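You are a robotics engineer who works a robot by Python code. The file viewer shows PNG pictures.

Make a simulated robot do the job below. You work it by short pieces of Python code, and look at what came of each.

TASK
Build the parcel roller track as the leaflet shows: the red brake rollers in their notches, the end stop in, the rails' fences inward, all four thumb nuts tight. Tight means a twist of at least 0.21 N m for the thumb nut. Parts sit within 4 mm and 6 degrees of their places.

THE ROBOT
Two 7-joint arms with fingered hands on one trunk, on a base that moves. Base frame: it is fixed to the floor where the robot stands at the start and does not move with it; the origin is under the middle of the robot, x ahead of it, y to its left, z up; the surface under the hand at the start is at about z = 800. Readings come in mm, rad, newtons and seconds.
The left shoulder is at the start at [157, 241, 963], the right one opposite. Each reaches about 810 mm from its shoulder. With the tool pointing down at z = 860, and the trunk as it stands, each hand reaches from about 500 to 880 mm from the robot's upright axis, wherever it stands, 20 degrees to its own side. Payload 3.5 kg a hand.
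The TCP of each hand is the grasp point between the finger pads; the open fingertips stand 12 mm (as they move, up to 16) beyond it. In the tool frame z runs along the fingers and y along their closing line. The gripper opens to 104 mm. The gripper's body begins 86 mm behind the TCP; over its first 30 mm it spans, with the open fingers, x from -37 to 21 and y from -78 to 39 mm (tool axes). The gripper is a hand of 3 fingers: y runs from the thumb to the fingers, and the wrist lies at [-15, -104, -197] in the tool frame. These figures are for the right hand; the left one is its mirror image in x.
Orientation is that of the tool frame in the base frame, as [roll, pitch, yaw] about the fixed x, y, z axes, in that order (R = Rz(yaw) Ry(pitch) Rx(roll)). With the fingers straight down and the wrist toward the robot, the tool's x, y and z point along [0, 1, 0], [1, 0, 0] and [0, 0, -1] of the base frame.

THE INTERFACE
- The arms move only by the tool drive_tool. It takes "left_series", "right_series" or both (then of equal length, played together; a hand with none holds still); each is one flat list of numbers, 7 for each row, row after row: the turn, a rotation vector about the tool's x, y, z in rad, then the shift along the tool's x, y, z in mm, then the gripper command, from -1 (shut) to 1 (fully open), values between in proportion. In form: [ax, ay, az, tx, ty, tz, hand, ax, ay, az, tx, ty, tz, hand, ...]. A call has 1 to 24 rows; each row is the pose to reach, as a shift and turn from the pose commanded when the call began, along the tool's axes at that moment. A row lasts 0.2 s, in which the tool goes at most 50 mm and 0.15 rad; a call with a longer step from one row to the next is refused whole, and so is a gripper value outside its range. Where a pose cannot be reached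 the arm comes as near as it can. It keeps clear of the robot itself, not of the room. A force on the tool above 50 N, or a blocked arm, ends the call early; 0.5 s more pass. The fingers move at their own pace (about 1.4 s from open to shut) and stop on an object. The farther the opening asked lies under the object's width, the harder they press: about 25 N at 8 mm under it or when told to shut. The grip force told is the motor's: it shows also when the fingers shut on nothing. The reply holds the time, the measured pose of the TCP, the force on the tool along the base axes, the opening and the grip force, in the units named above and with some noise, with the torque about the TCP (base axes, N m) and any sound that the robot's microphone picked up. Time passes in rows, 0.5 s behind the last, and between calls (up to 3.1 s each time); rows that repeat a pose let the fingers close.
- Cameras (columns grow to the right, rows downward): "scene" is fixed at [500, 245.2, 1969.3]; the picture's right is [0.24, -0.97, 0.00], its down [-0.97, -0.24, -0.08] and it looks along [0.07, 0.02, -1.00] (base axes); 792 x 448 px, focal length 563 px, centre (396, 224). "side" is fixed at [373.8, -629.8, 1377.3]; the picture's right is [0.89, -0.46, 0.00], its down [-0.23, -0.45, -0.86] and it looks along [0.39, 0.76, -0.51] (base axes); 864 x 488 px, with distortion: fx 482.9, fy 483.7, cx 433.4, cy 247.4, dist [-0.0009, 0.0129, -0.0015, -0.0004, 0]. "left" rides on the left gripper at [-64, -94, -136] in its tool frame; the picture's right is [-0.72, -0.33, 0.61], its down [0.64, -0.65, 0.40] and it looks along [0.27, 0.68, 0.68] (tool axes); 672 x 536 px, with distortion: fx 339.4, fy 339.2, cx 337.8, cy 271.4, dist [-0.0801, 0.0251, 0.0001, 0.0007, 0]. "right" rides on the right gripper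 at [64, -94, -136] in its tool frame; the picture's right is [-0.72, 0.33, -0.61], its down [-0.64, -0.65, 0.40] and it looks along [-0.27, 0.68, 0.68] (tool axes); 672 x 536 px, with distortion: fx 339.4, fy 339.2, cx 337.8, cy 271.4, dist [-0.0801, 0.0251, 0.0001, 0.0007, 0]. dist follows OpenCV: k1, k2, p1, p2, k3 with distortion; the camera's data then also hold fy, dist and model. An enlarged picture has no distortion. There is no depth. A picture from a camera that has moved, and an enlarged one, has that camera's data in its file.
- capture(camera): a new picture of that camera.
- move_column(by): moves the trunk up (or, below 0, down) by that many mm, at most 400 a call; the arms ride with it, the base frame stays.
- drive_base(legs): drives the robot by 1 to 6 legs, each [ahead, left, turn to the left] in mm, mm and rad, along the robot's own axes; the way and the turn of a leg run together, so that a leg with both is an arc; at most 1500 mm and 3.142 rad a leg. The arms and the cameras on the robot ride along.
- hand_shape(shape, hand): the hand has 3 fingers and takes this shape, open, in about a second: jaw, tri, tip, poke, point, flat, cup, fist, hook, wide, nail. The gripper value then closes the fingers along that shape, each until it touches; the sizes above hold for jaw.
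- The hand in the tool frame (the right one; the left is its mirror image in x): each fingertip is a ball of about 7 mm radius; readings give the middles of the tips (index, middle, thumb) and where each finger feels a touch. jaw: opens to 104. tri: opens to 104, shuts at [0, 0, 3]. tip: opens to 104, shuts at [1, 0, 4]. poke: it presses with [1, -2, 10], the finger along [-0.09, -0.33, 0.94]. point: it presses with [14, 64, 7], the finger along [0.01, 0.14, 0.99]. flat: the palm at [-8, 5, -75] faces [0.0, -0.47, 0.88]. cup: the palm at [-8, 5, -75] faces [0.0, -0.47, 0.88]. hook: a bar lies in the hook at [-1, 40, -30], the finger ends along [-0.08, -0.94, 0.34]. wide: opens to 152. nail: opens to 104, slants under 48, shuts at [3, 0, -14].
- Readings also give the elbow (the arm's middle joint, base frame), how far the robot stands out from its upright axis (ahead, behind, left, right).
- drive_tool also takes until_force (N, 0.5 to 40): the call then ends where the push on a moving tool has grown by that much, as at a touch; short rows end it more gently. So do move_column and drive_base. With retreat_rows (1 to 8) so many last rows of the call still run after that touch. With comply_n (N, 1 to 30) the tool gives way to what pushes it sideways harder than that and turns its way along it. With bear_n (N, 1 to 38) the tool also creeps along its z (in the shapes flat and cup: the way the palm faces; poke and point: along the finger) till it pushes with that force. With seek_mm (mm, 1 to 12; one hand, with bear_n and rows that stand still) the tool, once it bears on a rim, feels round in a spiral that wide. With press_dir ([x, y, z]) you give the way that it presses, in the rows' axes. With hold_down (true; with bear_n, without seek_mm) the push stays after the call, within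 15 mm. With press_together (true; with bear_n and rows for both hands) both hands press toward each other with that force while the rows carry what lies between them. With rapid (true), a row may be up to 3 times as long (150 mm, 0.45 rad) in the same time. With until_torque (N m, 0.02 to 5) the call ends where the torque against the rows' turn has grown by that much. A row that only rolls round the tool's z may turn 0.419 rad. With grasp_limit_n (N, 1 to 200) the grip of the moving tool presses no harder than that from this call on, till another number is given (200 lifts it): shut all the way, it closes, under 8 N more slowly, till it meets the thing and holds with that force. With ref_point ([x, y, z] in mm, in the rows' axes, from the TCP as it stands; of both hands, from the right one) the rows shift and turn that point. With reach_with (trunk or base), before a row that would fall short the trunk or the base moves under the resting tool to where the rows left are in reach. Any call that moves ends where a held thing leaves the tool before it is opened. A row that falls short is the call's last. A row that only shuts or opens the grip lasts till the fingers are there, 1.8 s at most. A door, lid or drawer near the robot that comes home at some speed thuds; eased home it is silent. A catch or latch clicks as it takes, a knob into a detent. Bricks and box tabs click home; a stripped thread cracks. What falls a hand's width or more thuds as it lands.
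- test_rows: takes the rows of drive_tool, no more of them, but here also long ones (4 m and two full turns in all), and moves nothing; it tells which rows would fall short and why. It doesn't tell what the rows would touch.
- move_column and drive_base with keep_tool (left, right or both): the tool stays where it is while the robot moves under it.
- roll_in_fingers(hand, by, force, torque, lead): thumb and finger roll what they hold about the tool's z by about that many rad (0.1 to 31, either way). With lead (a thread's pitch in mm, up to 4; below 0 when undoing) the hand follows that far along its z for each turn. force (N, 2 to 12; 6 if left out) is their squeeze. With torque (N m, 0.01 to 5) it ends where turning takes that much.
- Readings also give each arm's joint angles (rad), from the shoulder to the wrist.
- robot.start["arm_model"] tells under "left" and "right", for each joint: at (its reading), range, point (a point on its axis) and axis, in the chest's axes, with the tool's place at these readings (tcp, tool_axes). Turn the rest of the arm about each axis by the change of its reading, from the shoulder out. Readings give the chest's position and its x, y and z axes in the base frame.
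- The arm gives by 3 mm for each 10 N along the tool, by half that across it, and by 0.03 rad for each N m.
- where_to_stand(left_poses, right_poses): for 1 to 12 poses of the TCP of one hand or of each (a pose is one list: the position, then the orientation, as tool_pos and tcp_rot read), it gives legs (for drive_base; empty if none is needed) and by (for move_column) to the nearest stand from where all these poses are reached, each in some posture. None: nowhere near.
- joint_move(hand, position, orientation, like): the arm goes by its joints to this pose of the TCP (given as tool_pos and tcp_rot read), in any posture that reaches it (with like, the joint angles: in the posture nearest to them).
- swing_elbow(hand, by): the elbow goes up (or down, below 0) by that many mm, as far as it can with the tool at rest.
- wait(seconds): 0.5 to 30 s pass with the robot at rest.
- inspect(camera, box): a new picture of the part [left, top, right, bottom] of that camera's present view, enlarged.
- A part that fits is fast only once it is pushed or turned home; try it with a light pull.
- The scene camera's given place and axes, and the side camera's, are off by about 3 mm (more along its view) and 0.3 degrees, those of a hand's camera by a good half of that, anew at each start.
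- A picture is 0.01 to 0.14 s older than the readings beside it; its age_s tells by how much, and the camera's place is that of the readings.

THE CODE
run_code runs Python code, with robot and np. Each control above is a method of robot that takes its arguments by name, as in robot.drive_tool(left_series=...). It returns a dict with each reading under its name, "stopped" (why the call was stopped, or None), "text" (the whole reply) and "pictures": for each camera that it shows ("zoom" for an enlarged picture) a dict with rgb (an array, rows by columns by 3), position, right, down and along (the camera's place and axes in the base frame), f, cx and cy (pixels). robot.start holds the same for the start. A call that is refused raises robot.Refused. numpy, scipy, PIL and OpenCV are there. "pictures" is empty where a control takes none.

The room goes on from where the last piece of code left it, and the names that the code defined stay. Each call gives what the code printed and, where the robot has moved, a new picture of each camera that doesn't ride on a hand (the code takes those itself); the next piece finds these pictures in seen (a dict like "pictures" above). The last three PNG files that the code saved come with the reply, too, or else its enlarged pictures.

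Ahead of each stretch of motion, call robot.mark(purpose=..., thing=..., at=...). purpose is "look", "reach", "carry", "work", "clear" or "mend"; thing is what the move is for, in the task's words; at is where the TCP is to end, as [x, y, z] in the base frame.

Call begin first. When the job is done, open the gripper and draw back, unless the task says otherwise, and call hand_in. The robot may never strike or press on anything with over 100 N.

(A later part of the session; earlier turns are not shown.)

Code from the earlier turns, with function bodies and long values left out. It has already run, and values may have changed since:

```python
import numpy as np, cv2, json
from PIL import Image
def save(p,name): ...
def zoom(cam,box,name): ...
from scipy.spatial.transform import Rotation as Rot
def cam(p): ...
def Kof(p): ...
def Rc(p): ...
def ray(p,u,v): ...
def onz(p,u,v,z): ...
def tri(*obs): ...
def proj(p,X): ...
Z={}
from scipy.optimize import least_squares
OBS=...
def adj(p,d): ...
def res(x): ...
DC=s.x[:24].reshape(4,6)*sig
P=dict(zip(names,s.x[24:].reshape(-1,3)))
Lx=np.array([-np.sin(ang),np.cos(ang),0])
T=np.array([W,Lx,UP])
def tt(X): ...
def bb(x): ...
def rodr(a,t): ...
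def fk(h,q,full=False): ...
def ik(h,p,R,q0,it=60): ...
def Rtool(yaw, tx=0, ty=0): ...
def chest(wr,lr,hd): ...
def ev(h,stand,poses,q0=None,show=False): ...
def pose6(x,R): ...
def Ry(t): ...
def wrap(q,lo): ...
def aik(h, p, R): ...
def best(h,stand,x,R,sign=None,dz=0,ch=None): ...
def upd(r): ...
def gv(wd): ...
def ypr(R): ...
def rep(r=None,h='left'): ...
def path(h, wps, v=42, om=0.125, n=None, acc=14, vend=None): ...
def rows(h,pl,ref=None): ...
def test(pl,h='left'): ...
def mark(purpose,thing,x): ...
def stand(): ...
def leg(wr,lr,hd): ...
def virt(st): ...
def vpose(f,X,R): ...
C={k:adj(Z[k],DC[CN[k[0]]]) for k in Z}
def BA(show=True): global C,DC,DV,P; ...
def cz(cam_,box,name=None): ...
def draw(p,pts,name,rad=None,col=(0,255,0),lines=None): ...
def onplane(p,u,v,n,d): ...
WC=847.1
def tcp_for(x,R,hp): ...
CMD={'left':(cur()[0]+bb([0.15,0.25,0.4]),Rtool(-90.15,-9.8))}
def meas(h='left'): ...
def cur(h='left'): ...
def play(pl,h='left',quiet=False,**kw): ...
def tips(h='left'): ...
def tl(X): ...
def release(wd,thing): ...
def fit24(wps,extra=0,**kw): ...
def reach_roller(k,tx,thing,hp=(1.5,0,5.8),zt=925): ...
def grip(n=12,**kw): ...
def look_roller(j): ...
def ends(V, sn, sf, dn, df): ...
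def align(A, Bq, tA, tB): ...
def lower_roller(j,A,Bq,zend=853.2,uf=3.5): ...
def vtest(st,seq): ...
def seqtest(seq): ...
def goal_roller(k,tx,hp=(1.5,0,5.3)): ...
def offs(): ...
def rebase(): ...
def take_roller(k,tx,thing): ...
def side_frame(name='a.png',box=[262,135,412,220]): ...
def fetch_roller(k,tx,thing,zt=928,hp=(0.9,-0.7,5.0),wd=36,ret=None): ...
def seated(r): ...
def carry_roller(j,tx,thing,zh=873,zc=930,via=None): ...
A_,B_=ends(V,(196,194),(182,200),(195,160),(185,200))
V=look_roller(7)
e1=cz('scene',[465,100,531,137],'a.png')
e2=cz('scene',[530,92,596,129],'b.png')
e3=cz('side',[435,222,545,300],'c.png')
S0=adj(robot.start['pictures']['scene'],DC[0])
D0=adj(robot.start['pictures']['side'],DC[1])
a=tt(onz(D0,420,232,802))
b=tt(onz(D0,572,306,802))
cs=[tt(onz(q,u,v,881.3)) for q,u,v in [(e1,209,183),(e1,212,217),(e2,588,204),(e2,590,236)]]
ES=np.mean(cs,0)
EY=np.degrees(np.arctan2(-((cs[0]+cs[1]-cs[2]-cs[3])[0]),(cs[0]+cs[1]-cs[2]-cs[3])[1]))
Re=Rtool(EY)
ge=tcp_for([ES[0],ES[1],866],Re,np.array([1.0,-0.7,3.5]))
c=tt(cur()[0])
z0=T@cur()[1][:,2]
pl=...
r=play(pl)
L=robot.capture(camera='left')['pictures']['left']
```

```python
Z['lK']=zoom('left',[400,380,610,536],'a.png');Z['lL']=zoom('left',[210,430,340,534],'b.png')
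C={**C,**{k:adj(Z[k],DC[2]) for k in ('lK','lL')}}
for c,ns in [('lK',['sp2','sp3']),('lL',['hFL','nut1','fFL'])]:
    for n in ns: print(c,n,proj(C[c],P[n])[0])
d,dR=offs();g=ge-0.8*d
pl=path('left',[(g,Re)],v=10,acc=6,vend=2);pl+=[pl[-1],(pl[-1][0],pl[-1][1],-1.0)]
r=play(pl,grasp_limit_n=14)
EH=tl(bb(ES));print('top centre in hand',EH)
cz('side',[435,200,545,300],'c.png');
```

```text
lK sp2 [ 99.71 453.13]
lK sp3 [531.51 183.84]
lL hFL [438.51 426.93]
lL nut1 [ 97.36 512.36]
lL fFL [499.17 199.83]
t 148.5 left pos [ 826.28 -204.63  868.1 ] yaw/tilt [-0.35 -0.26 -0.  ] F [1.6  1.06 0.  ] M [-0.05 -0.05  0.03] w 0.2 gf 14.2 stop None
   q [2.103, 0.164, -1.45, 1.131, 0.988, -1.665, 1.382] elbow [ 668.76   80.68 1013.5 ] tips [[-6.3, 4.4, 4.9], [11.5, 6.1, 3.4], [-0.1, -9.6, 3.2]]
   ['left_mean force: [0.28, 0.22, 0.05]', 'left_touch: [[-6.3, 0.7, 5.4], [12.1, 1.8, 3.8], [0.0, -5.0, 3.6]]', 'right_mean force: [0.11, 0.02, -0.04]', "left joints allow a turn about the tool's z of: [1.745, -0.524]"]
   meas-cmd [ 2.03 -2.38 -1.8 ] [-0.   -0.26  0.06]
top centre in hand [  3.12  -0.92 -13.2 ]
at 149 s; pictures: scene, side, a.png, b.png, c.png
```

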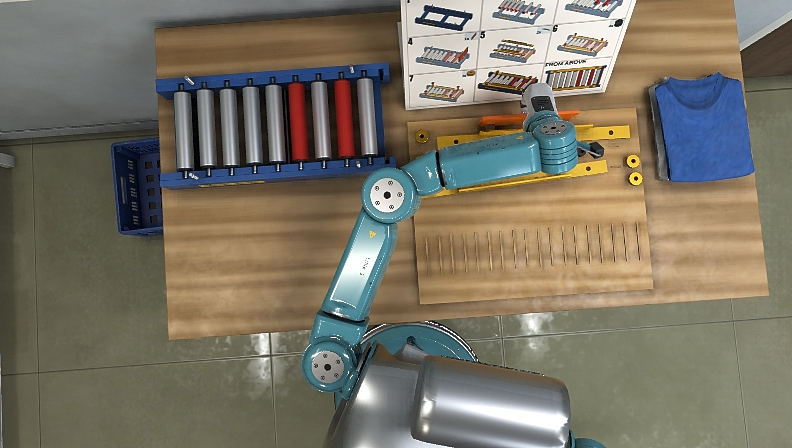

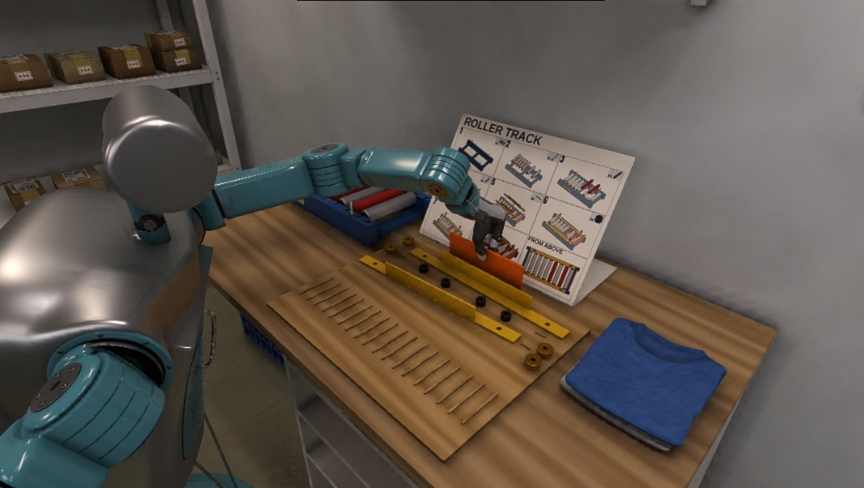

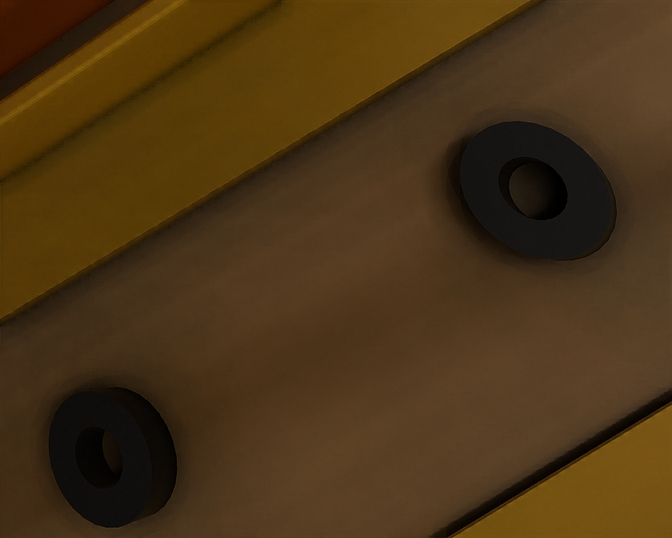

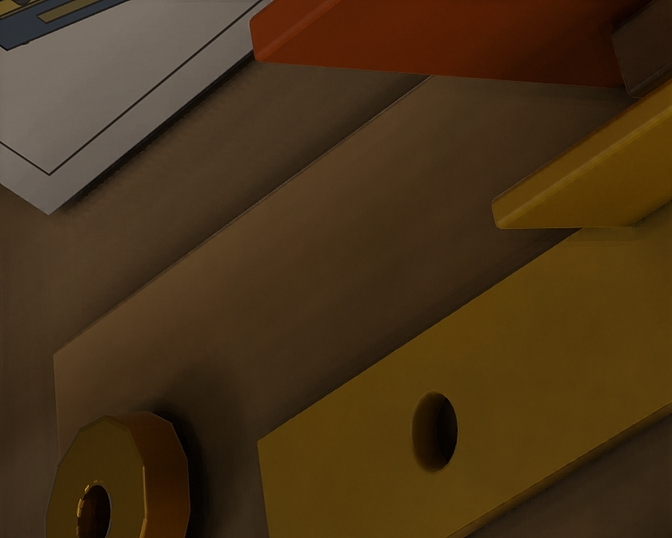

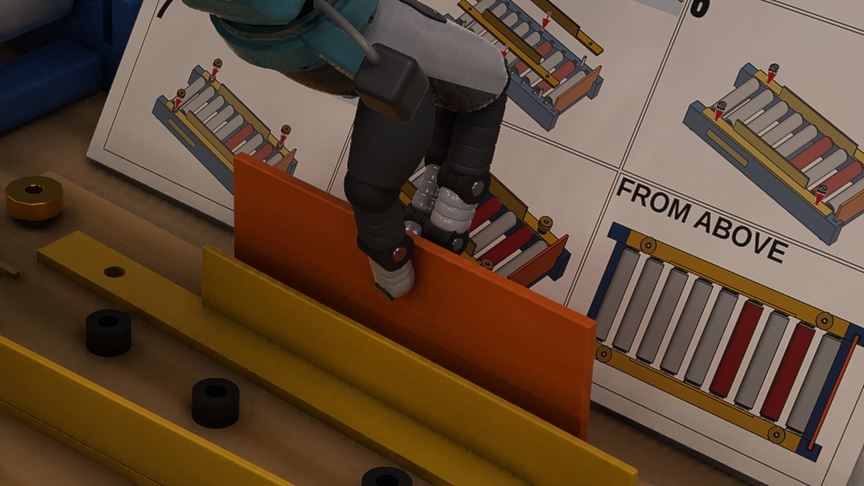

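```python
for n,o in [('sp2',('lK',99,457)),('sp3',('lK',533,188)),('hFL',('lL',435,431)),('bFL',('lL',53,355))]: OBS[n].append(o)
SLOT=85.5
c=tt(cur()[0]);Rp=Rtool(-90);hv=tcp_for([WC,SLOT,871+75.3],Rp,np.array([3.1,-1.5,-13.2]))-[1,1.5,-0.8]
pl=path('left',[(c+[0,0,30],None),(c+[-4,0,72],None,None,25),([795,-30,955],Rtool(-45),None,70),([825,70,955],Rtool(-85),None,30),(hv+[0,0,14],Rp,None,8),(hv,Rp)],v=34,acc=6,vend=5);test(pl)
mark('carry','end stop',hv-[0,0,41]);r=play(pl)
s1=cz('scene',[350,55,416,92],'a.png');s2=cz('scene',[355,140,421,177],'b.png');s3=cz('side',[335,160,465,245]);Image.fromarray(np.clip(np.asarray(s3['rgb'])*1.5,0,255).astype(np.uint8)).save('c.png')
```

```text
22 every row is in reach
left fingertips at the last pose, as now bent (base frame): [[774.0, 328.0, 928.0], [791.0, 332.0, 930.0], [776.0, 344.0, 930.0]]
t 153.3 left pos [843.26  81.23 931.9 ] yaw/tilt [-89.67   0.38   0.11] F [-0.38  0.12 -1.1 ] M [-0.02  0.01  0.  ] w 0.2 gf 14.1 stop None
   q [2.012, 1.016, -1.04, 1.335, 1.881, -1.634, -0.639] elbow [667.93 331.61 987.3 ] tips [[-5.2, 5.8, 3.8], [11.4, 7.1, 4.9], [-0.1, -9.6, 3.2]]
   ['left_touch: [[-5.7, 0.8, 3.5], [12.3, 1.5, 3.2], [-1.0, -5.6, 3.4]]', "left joints allow a turn about the tool's z of: [0.698, -3.316]"]
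   meas-cmd [ 0.26 -1.27 -2.  ] [ 0.38 -0.11  0.33]
at 153 s; pictures: scene, side, a.png, b.png, c.png
```

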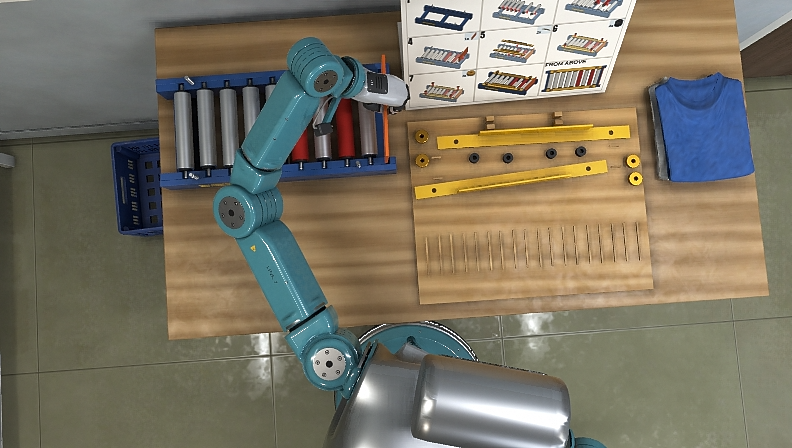

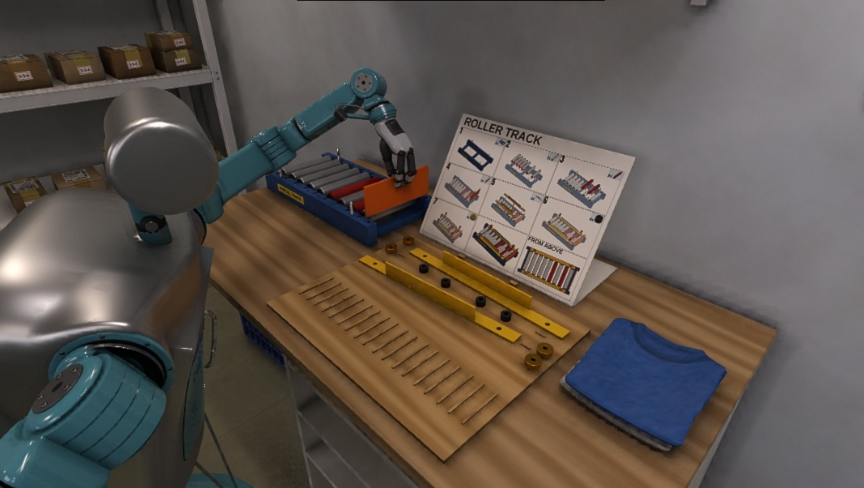

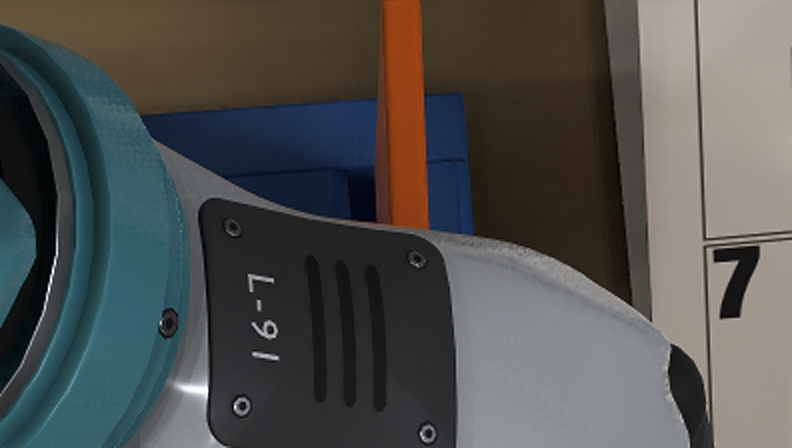

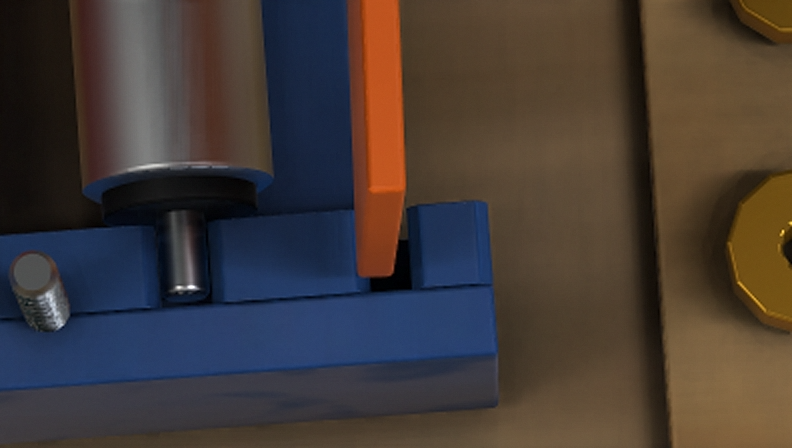

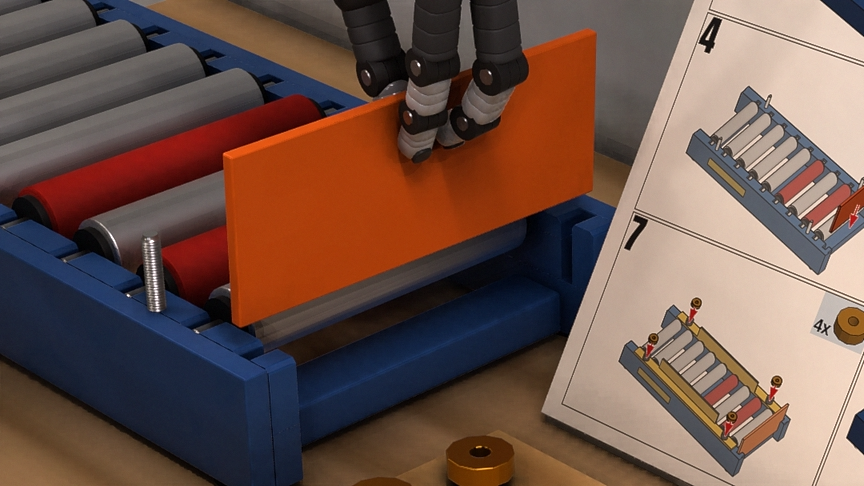

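```python
s4=cz('scene',[350,45,416,82],'a.png');q=cz('left',[400,130,660,340],'b.png')
def fit(obs,x0,R0=np.eye(3),show=True):
    # obs: (cam, model point, u, v); pose in table axes
    def pose(x): return np.array(x0)+x[:3],Rot.from_rotvec(x[3:]).as_matrix()@R0
    def res(x):
        t,R=pose(x);return np.concatenate([(proj(c,bb(t+R@np.array(m,float)))[0]-[u,v])*(np.linalg.norm(bb(t)-c['position'])/c['f']) for c,m,u,v in obs]+[x[3:]*0.5])
    s=least_squares(res,np.zeros(6),x_scale=[1,1,1,.01,.01,.01]);t,R=pose(s.x)
    if show: print('pose',t,'rot',Rot.from_matrix(R@R0.T).as_rotvec(degrees=True),'res mm',np.round(np.linalg.norm(s.fun[:-3].reshape(-1,2),axis=1),2))
    return t,R
```

```text
at 153 s; pictures: a.png, b.png
```

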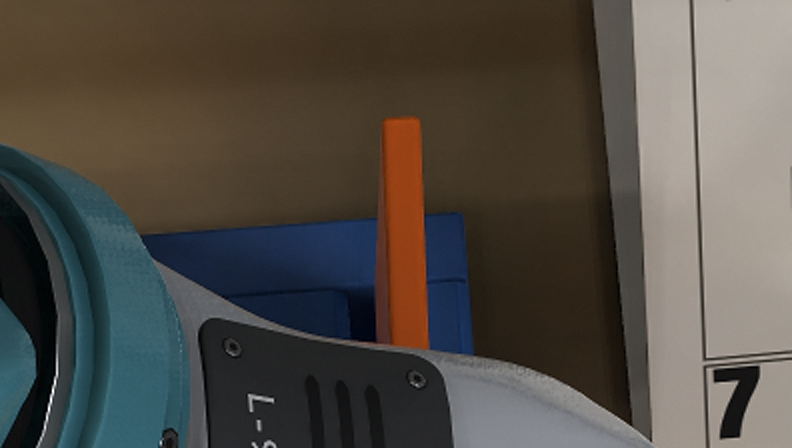

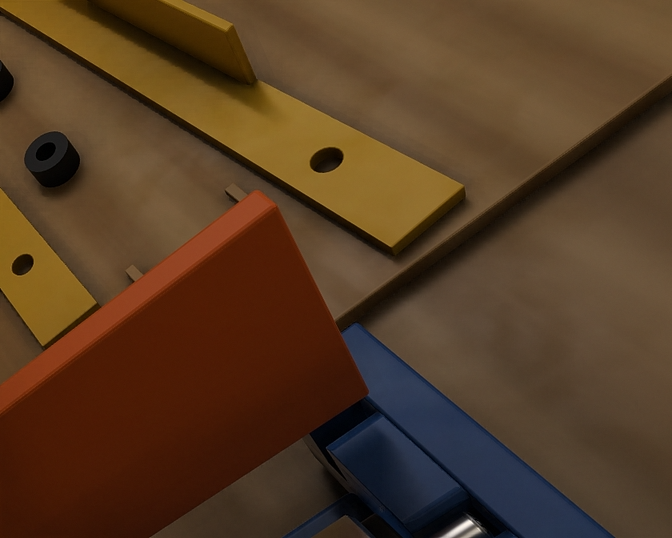

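```python
a,b,h=94.8,2.9,75.3
ob=[(s2,[-a,b,h],369,192),(s2,[-a,-b,h],405,190),(s2,[-a,b,0],359,277),(s2,[-a,-b,0],394,275),(s3,[-a,b,h],223,153),(s3,[-a,-b,h],232,158),(s3,[-a,b,0],232,322),(s3,[-a,-b,0],240,327),(s3,[a,-b,h],596,32),(s3,[a,-b,0],592,190),(s4,[a,b,h],383,119),(s4,[a,-b,h],420,117),(q,[-a,b,0],369,394),(q,[-a,b,h],276,205),(q,[-a,-b,h],257,189)]
t,Ro=fit(ob,[WC,SLOT,871])
def place(t,Ro,tgt,Rt=np.eye(3)):
    # commanded pose that brings the held object from (t,Ro) to (tgt,Rt), table axes
    p,R=cur();dR=Rt@Ro.T;return dR@(tt(p)-t)+np.array(tgt,float),T.T@dR@T@R
x,R=place(t,Ro,[WC,SLOT,829.5]);print(x,ypr(R))
```

```text
pose [845.15  84.61 872.  ] rot [ 2.56 -0.41 -1.85] res mm [0.57 0.62 0.28 0.13 0.48 0.45 0.67 1.02 0.52 0.72 0.94 0.74 1.33 1.12 0.9 ]
[845.42  86.1  891.45] [-88.14  -2.55  -0.45]
at 153 s; pictures: none, as the robot has not moved
```

```python
pl=path('left',[(x+[0,0,35.5],R,None,2),(x,R)],v=4.5,om=0.02,acc=3,vend=1.2)
r=play(pl,until_force=5);print(len(pl))
cz('scene',[350,45,416,82],'a.png');cz('scene',[355,140,421,177],'b.png');side_frame('c.png',[335,160,465,245])
```

```text
t 156.2 left pos [845.76  84.11 891.  ] yaw/tilt [-88.06  -2.15  -0.06] F [ 0.16 -0.16 -1.  ] M [-0.04 -0.03 -0.04] w 0.1 gf 13.5 stop None
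   q [1.876, 1.098, -1.023, 1.422, 1.901, -1.499, -0.66] elbow [661.46 355.32 966.6 ] tips [[-5.2, 5.8, 3.8], [11.4, 7.1, 4.9], [-0.1, -9.6, 3.2]]
   ['left_touch: [[-5.3, 1.3, 4.2], [12.1, 0.9, 3.1], [-1.7, -5.4, 2.7]]', "left joints allow a turn about the tool's z of: [0.873, -3.491]"]
   meas-cmd [ 0.34 -1.99 -0.45] [ 0.41 -0.38  0.09]
12
at 156 s; pictures: scene, side, a.png, b.png, c.png
```

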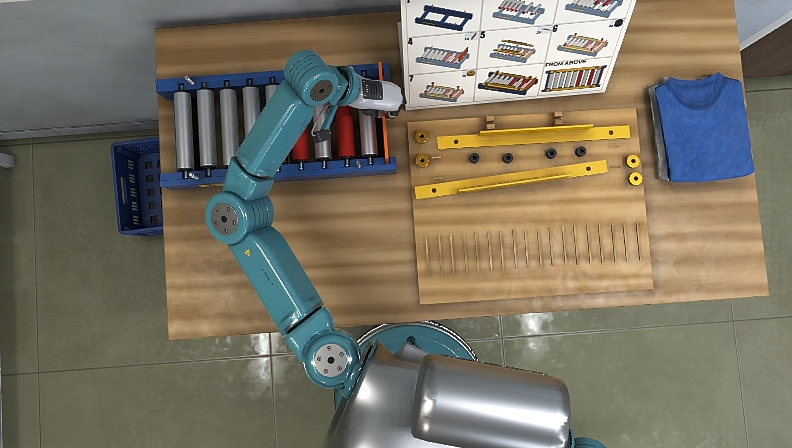

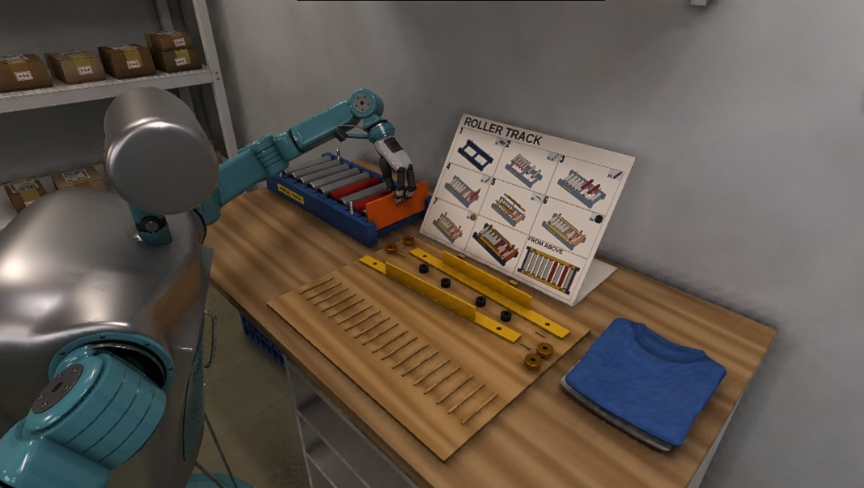

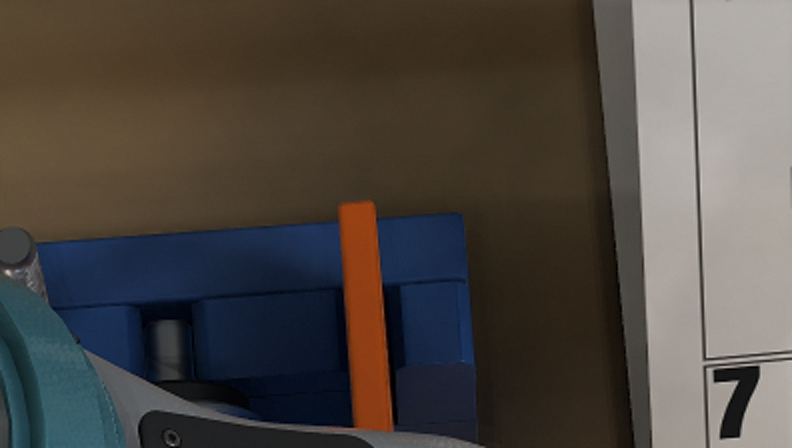

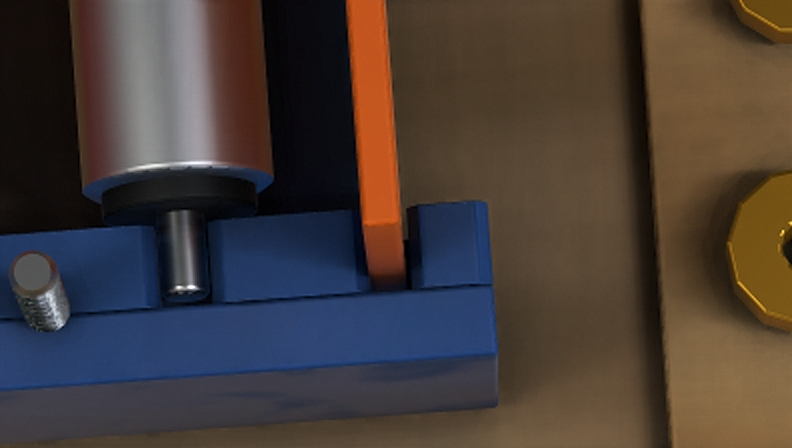

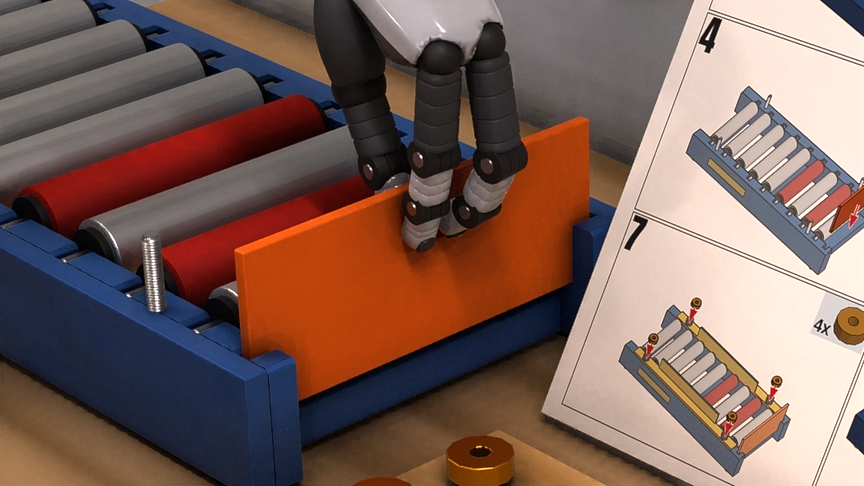

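```python
def railpose(a,b):
    A,Bq=tt(P[a]),tt(P[b]);d=A-Bq;return (A+Bq)/2,np.degrees(np.arctan2(-d[0],d[1]))
RH=np.array([1.5,-1.5,3.7])
def rail_goal(a,b,side):
    c,y=railpose(a,b);n=np.array([np.cos(np.radians(y)),np.sin(np.radians(y)),0]);R=Rtool(y)
    return tcp_for(c+side*10.7*n+[0,0,18.7],R,RH),R,c,y
g,Rg,rc,ry=rail_goal('hNL','hNR',-1);print(g,rc,ry)
c=tt(cur()[0])
pl=fit24([(c+[0,0,45],None,None,25),(g+[10,25,95],Rg,gv(22),50),(g+[0,0,28],Rg)],vend=7);test(pl)
r=release(20,'end stop')
pl=fit24([(c+[0,0,45],None,None,25),(g+[10,25,95],Rg,gv(20),50),(g+[0,0,28],Rg)],vend=7)
mark('reach','first rail',g);r=play(pl)
draw(cz('side',[350,200,530,345]),tips(),'a.png',7);L=cz('left',[0,0,672,536]);draw(L,[P['hNR'],P['fNR'],P['fNL'],P['hNL'],P['sp3'],P['sp2']],'b.png')
q=cz('side',[335,160,465,245]);print('end stop top',tt(onplane(q,243,254,Lx,82.7)));save(q,'c.png')
```

```text
[ 698.34 -168.68  835.33] [ 707.42 -166.55  812.93] 3.9225852991401653
21 every row is in reach
left fingertips at the last pose, as now bent (base frame): [[725.0, 47.0, 858.0], [721.0, 64.0, 858.0], [709.0, 47.0, 859.0]]
t 162.2 left pos [ 698.28 -170.84  862.6 ] yaw/tilt [ 4.18 -0.15 -0.06] F [-0.28 -0.22  0.3 ] M [ 0.01  0.01 -0.01] w 19.2 gf 0.1 stop None
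   q [2.334, 0.229, -1.716, 1.684, 1.332, -1.74, 1.96] elbow [ 658.58  108.2  1074.1 ] tips [[-6.2, 16.8, 3.9], [10.8, 17.0, 3.9], [0.6, -17.1, 3.3]]
   ["left joints allow a turn about the tool's z of: [3.142, -1.396]"]
   meas-cmd [-0.06 -2.16 -0.73] [-0.05 -0.15  0.26]
end stop top [752.18  82.7  904.27]
at 162 s; pictures: scene, side, a.png, b.png, c.png
```

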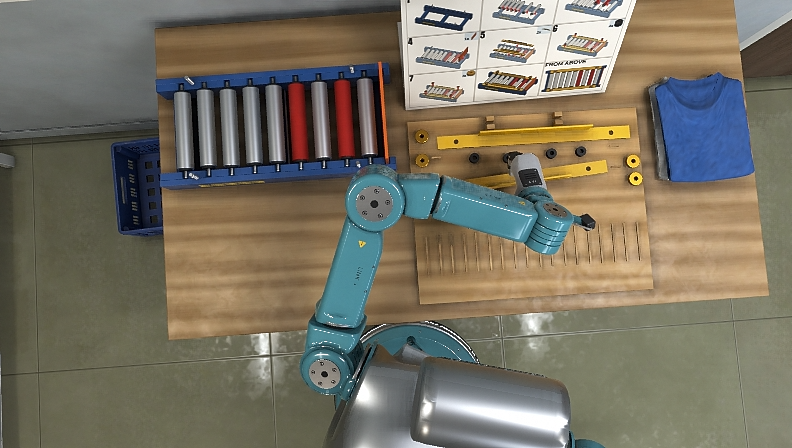

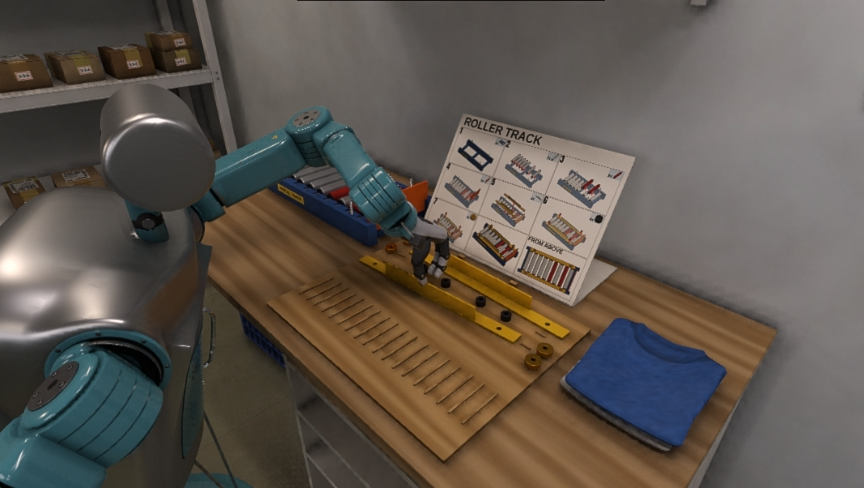

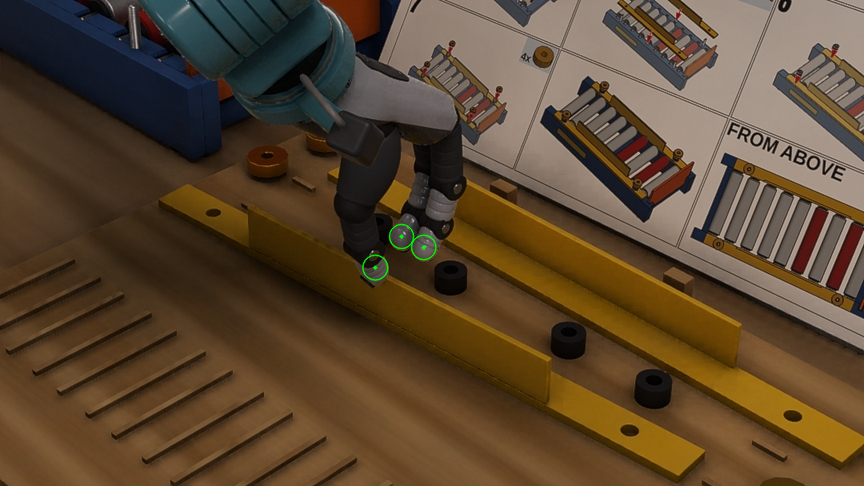

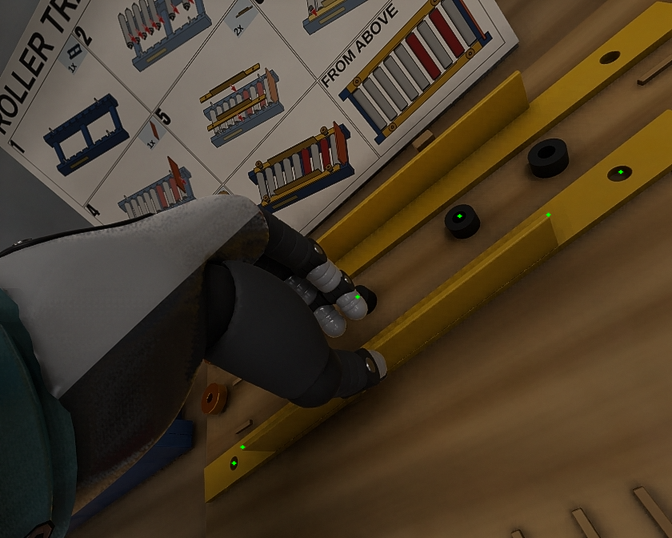

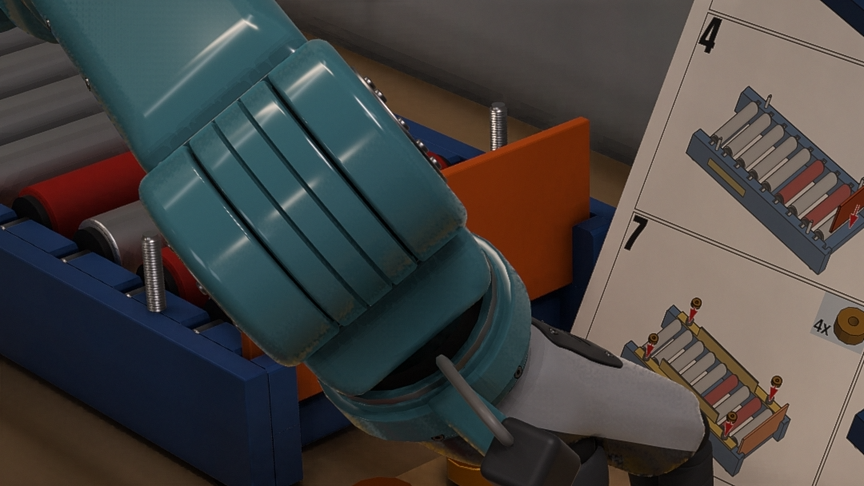

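```python
def take(g,Rg,n,k=0.8):
    d,dR=offs();g=g-k*d;Rg=Rot.from_rotvec(-k*dR.as_rotvec()).as_matrix()@Rg
    pl=path('left',[(g,Rg)],v=10,acc=6,vend=2);pl+=[pl[-1],(pl[-1][0],pl[-1][1],-1.0)]
    return play(pl,grasp_limit_n=n)
r=take(g,Rg,20)
RHc=tl(bb(rc));print('rail centre in hand',RHc)
STUD={k:tt(P[k]) for k in ('FL','FR','NL','NR')}
if r['left_finger_force']>10 and not r['stopped']:
    c=tt(cur()[0]);Rp=Rtool(0);tc=(STUD['FL']+STUD['FR'])/2;hv=tcp_for([tc[0],tc[1],892.3+9+6.7],Rp,RHc)-[0,-1.2,-0.8]
    pl=fit24([(c+[0,0,125],None,None,70),([850,285,962],Rp,None,60),(hv+[0,0,26],Rp,None,16),(hv,Rp)],v=40,acc=7,vend=5);test(pl)
    mark('carry','first rail to the far studs',hv-[0,0,43]);r=play(pl)
    s1=cz('scene',[150,50,216,87],'a.png');s2=cz('scene',[325,42,391,79],'b.png');s3=cz('side',[305,115,445,205],'c.png')
```

```text
t 164.9 left pos [ 698.91 -170.52  833.6 ] yaw/tilt [ 4.07 -0.26 -0.  ] F [-0.77  0.88  0.3 ] M [-0.03 -0.01  0.03] w 0.8 gf 20.2 stop None
   q [2.304, 0.234, -1.763, 1.719, 1.3, -1.7, 2.007] elbow [ 664.33  108.78 1067.5 ] tips [[-6.6, 6.1, 3.6], [11.1, 6.5, 2.7], [-0.6, -7.1, 1.4]]
   ['left_mean force: [0.05, -0.1, 0.03]', 'left_touch: [[-6.3, 2.0, 4.5], [11.0, 1.0, 3.2], [0.5, -2.4, 2.9]]', 'right_mean force: [0.14, -0.14, 0.0]', "left joints allow a turn about the tool's z of: [3.316, -1.571]"]
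   meas-cmd [ 0.52 -3.57 -2.31] [-0.02 -0.38  0.35]
rail centre in hand [ 3.35  8.67 20.71]
23 every row is in reach
left fingertips at the last pose, as now bent (base frame): [[806.0, 567.0, 926.0], [801.0, 584.0, 927.0], [791.0, 569.0, 928.0]]
t 169.8 left pos [934.8  299.93 928.9 ] yaw/tilt [ 0.4  -0.09  0.  ] F [ 0.32  0.   -2.7 ] M [0.01 0.02 0.02] w 0.4 gf 19.6 stop None
   q [2.503, 1.377, -1.677, 1.435, 1.285, -1.445, 0.515] elbow [ 602.64  423.43 1008.7 ] tips [[-10.1, 3.6, 3.1], [11.1, 6.5, 2.7], [-0.8, -7.6, 2.8]]
   ['left_touch: [[-9.2, -0.1, 3.1], [11.9, 3.6, 3.3], [-0.8, -3.0, 3.1]]', "left joints allow a turn about the tool's z of: [1.222, -1.92]"]
   meas-cmd [ 0.36 -1.56 -0.61] [ 0.   -0.09  0.4 ]
at 170 s; pictures: scene, side, a.png, b.png, c.png
```

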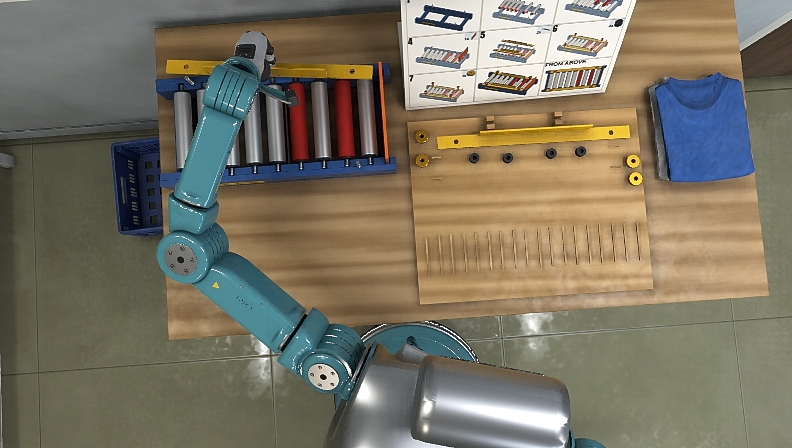

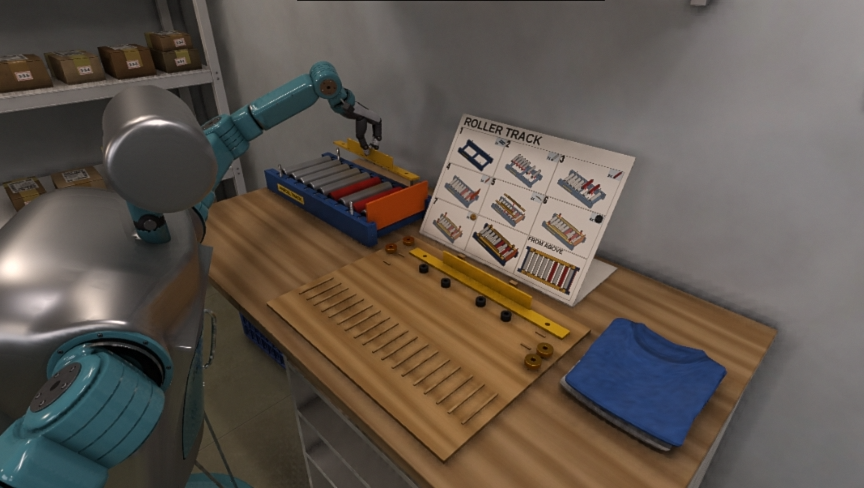

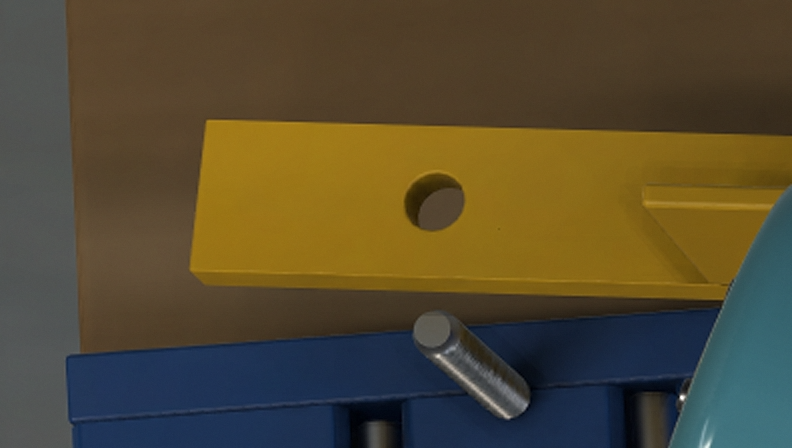

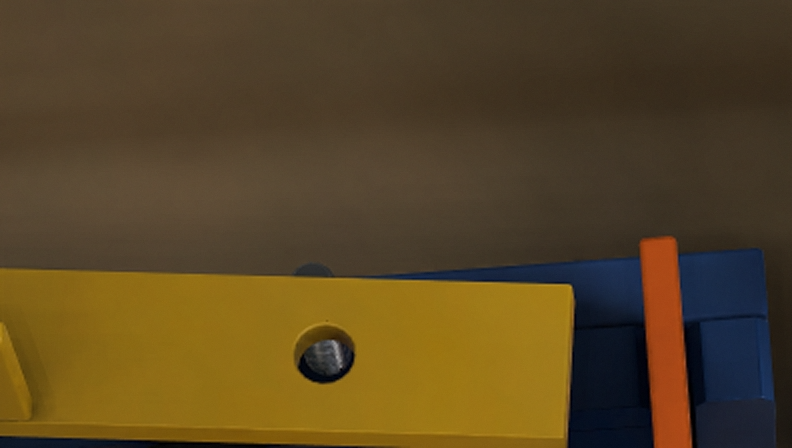

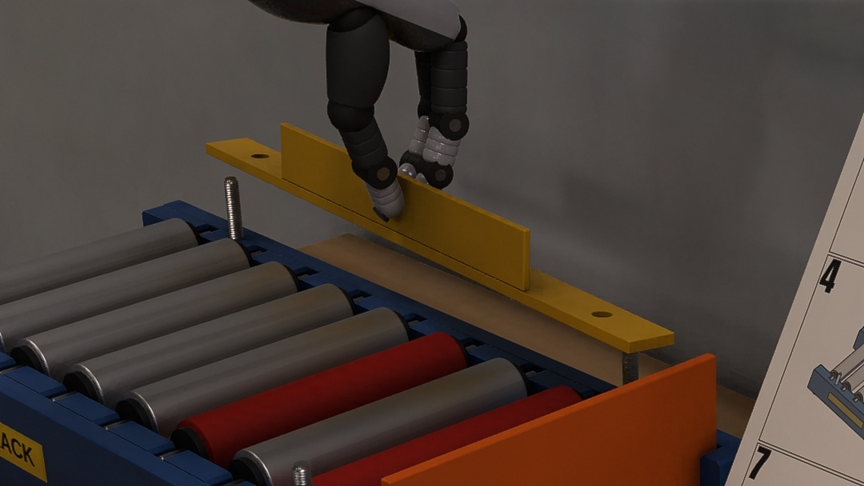

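```python
ob=[(s1,[0,161,0],435,201),(s1,[12.5,199,0],206,121),(s1,[-12.5,199,0],191,271),(s2,[0,-161,0],325,353),(s2,[12.5,-199,0],573,285),(s2,[-12.5,-199,0],566,440),
(s3,[0,161,0],260,156),(s3,[0,-161,0],601,314),(s3,[-12.5,199,0],206,144),(s3,[12.5,-199,0],674,334),(s3,[-12.5,-199,0],630,341),(s3,[-12.5,114.5,29.7],281,124),(s3,[-12.5,-114.5,29.7],524,231),(s1,[-12.5,114.5,29.7],643,206)]
t,Ro=fit(ob,[943,303,908])
print('holes',t+Ro@[0,161,0],t+Ro@[0,-161,0]);print(STUD)
r=upd(robot.wait(seconds=1.5));rep(r)
s1b=cz('scene',[150,50,216,87],'a.png');s2b=cz('scene',[325,42,391,79],'b.png');q=cz('left',[0,0,672,536],'c.png')
```

```text
pose [941.74 299.5  908.37] rot [-1.55  4.53 -6.55] res mm [0.25 0.79 0.62 0.41 0.7  1.14 0.1  0.78 0.56 0.8  0.7  0.46 0.16 0.32]
holes [959.92 459.39 903.31] [923.56 139.61 913.43]
{'FL': array([943.2 , 464.82, 892.31]), 'FR': array([943.01, 142.45, 892.28]), 'NL': array([751.14, 464.64, 892.25]), 'NR': array([750.98, 142.14, 892.38])}
t 171.3 left pos [934.77 299.83 929.4 ] yaw/tilt [ 0.4  -0.09 -0.11] F [ 0.41 -0.03 -2.9 ] M [-0.02  0.02 -0.01] w 0.5 gf 19.9 stop None
   q [2.505, 1.377, -1.677, 1.435, 1.285, -1.445, 0.515] elbow [ 600.13  425.08 1006.7 ] tips [[-10.1, 3.6, 3.1], [11.1, 6.5, 2.7], [-0.8, -7.6, 2.8]]
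   ['left_mean force: [0.11, 0.0, -2.34]', 'left_touch: [[-9.3, 0.0, 2.4], [12.0, 3.4, 2.6], [-0.8, -2.6, 2.6]]', 'right_mean force: [0.04, -0.02, 0.14]']
at 171 s; pictures: scene, side, a.png, b.png, c.png
```

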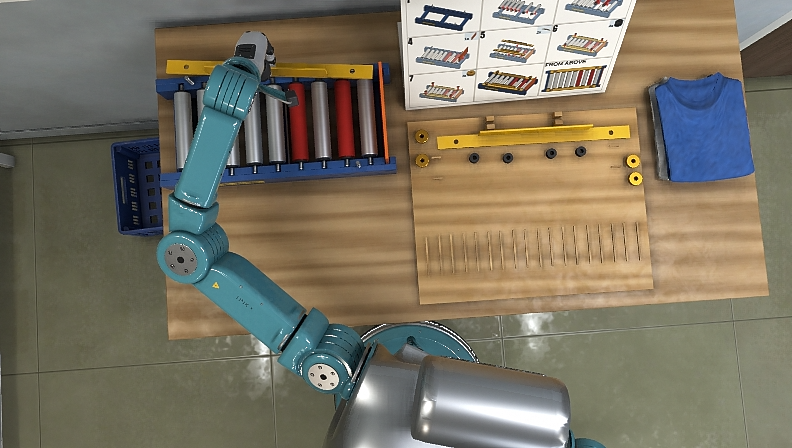

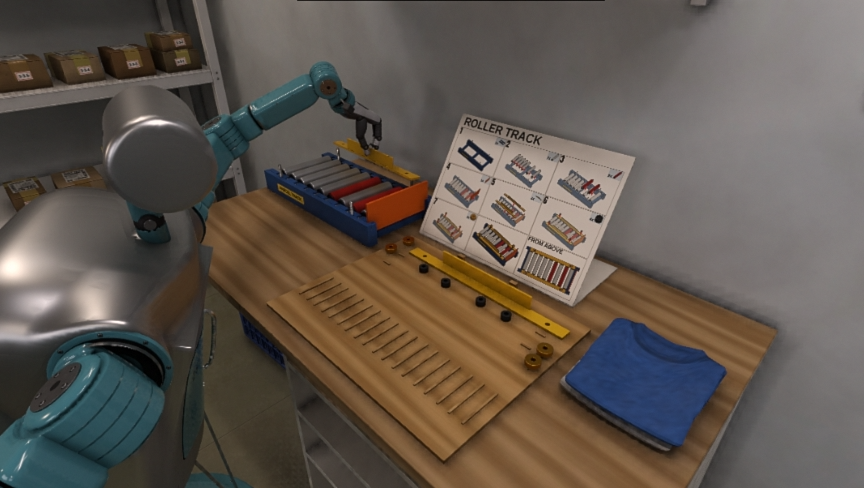

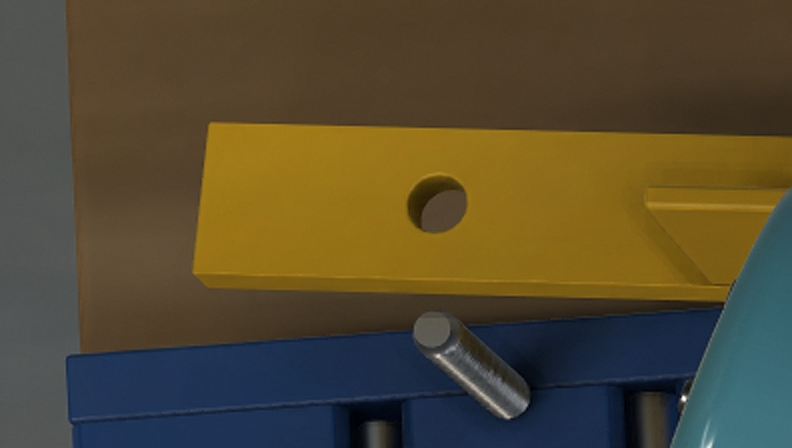

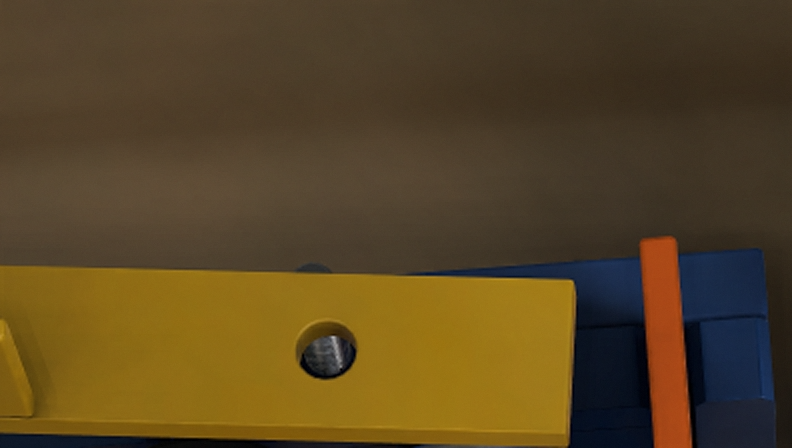

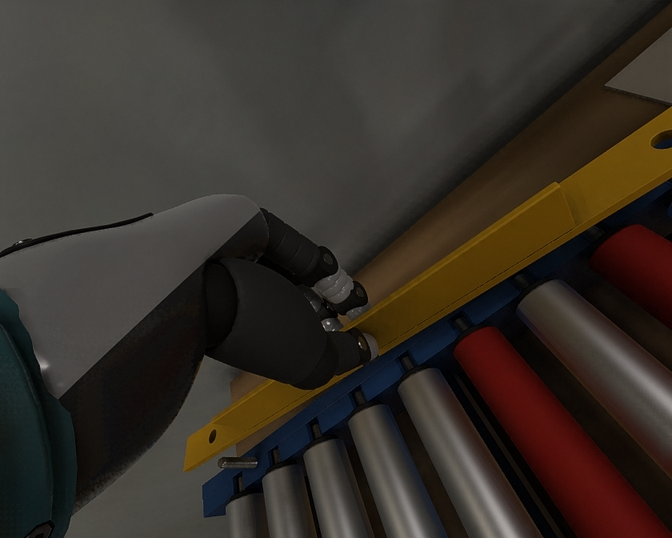

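```python
Ro2=Rot.from_euler('z',0.18,degrees=True).as_matrix()@Ro
tc=(STUD['FL']+STUD['FR'])/2;RF=Rot.from_euler('z',-0.03,degrees=True).as_matrix()
x,R=place(t+[0.05,-0.3,0.2],Ro2,[tc[0],tc[1],902.5],RF);print(x,ypr(R))
pl=path('left',[(x+[0,0,4],R,None,2),(x,R)],v=4,om=0.035,acc=2,vend=1);test(pl)
r=play(pl)
def rail_look(far=True):
    k=('FL','FR') if far else ('NL','NR');o={}
    for n in k:
        X=P[n]+[0,0,5]
        u,v=proj(S0,X)[0];o['s'+n]=cz('scene',[u-33,v-18,u+33,v+19])
        u,v=proj(D0,X)[0];o['d'+n]=cz('side',[u-36,v-20,u+36,v+20])
    im=lambda p,g:np.clip(np.asarray(p['rgb'])*g,0,255).astype(np.uint8)
    Image.fromarray(np.vstack([im(o['s'+k[0]],1.3),im(o['s'+k[1]],1.3)])).save('a.png')
    Image.fromarray(np.vstack([im(o['d'+k[0]],1.6),im(o['d'+k[1]],1.6)])).save('b.png')
    print([o['d'+k[0]]['rgb'].shape],[(n,proj(o[c+n],P[n])[0]) for c in 'sd' for n in k]);return o
o=rail_look()
```

```text
[933.95 304.45 922.83] [ 6.29 -4.6   1.3 ]
6 every row is in reach
left fingertips at the last pose, as now bent (base frame): [[805.0, 566.0, 920.0], [799.0, 587.0, 921.0], [790.0, 570.0, 919.0]]
t 172.8 left pos [933.56 302.95 922.5 ] yaw/tilt [ 6.29 -4.9   1.44] F [-0.03  0.22 -1.3 ] M [0.   0.01 0.01] w 0.6 gf 20.0 stop None
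   q [2.485, 1.422, -1.684, 1.567, 1.148, -1.433, 0.688] elbow [ 596.45  431.3  1001.3 ] tips [[-10.1, 3.6, 3.1], [10.3, 7.4, 3.0], [-0.8, -7.6, 2.8]]
   ['left_touch: [[-9.1, 0.0, 3.0], [11.1, 2.2, 3.1], [-2.4, -3.1, 2.7]]', "left joints allow a turn about the tool's z of: [1.396, -1.92]"]
   meas-cmd [-0.39 -1.5  -0.33] [ 0.17 -0.28  0.01]
[(486, 864, 3)] [('FL', array([419.31, 232.98])), ('FR', array([408.03, 235.14])), ('FL', array([442.2 , 270.44])), ('FR', array([437.7 , 275.95]))]
at 173 s; pictures: scene, side, a.png, b.png
```

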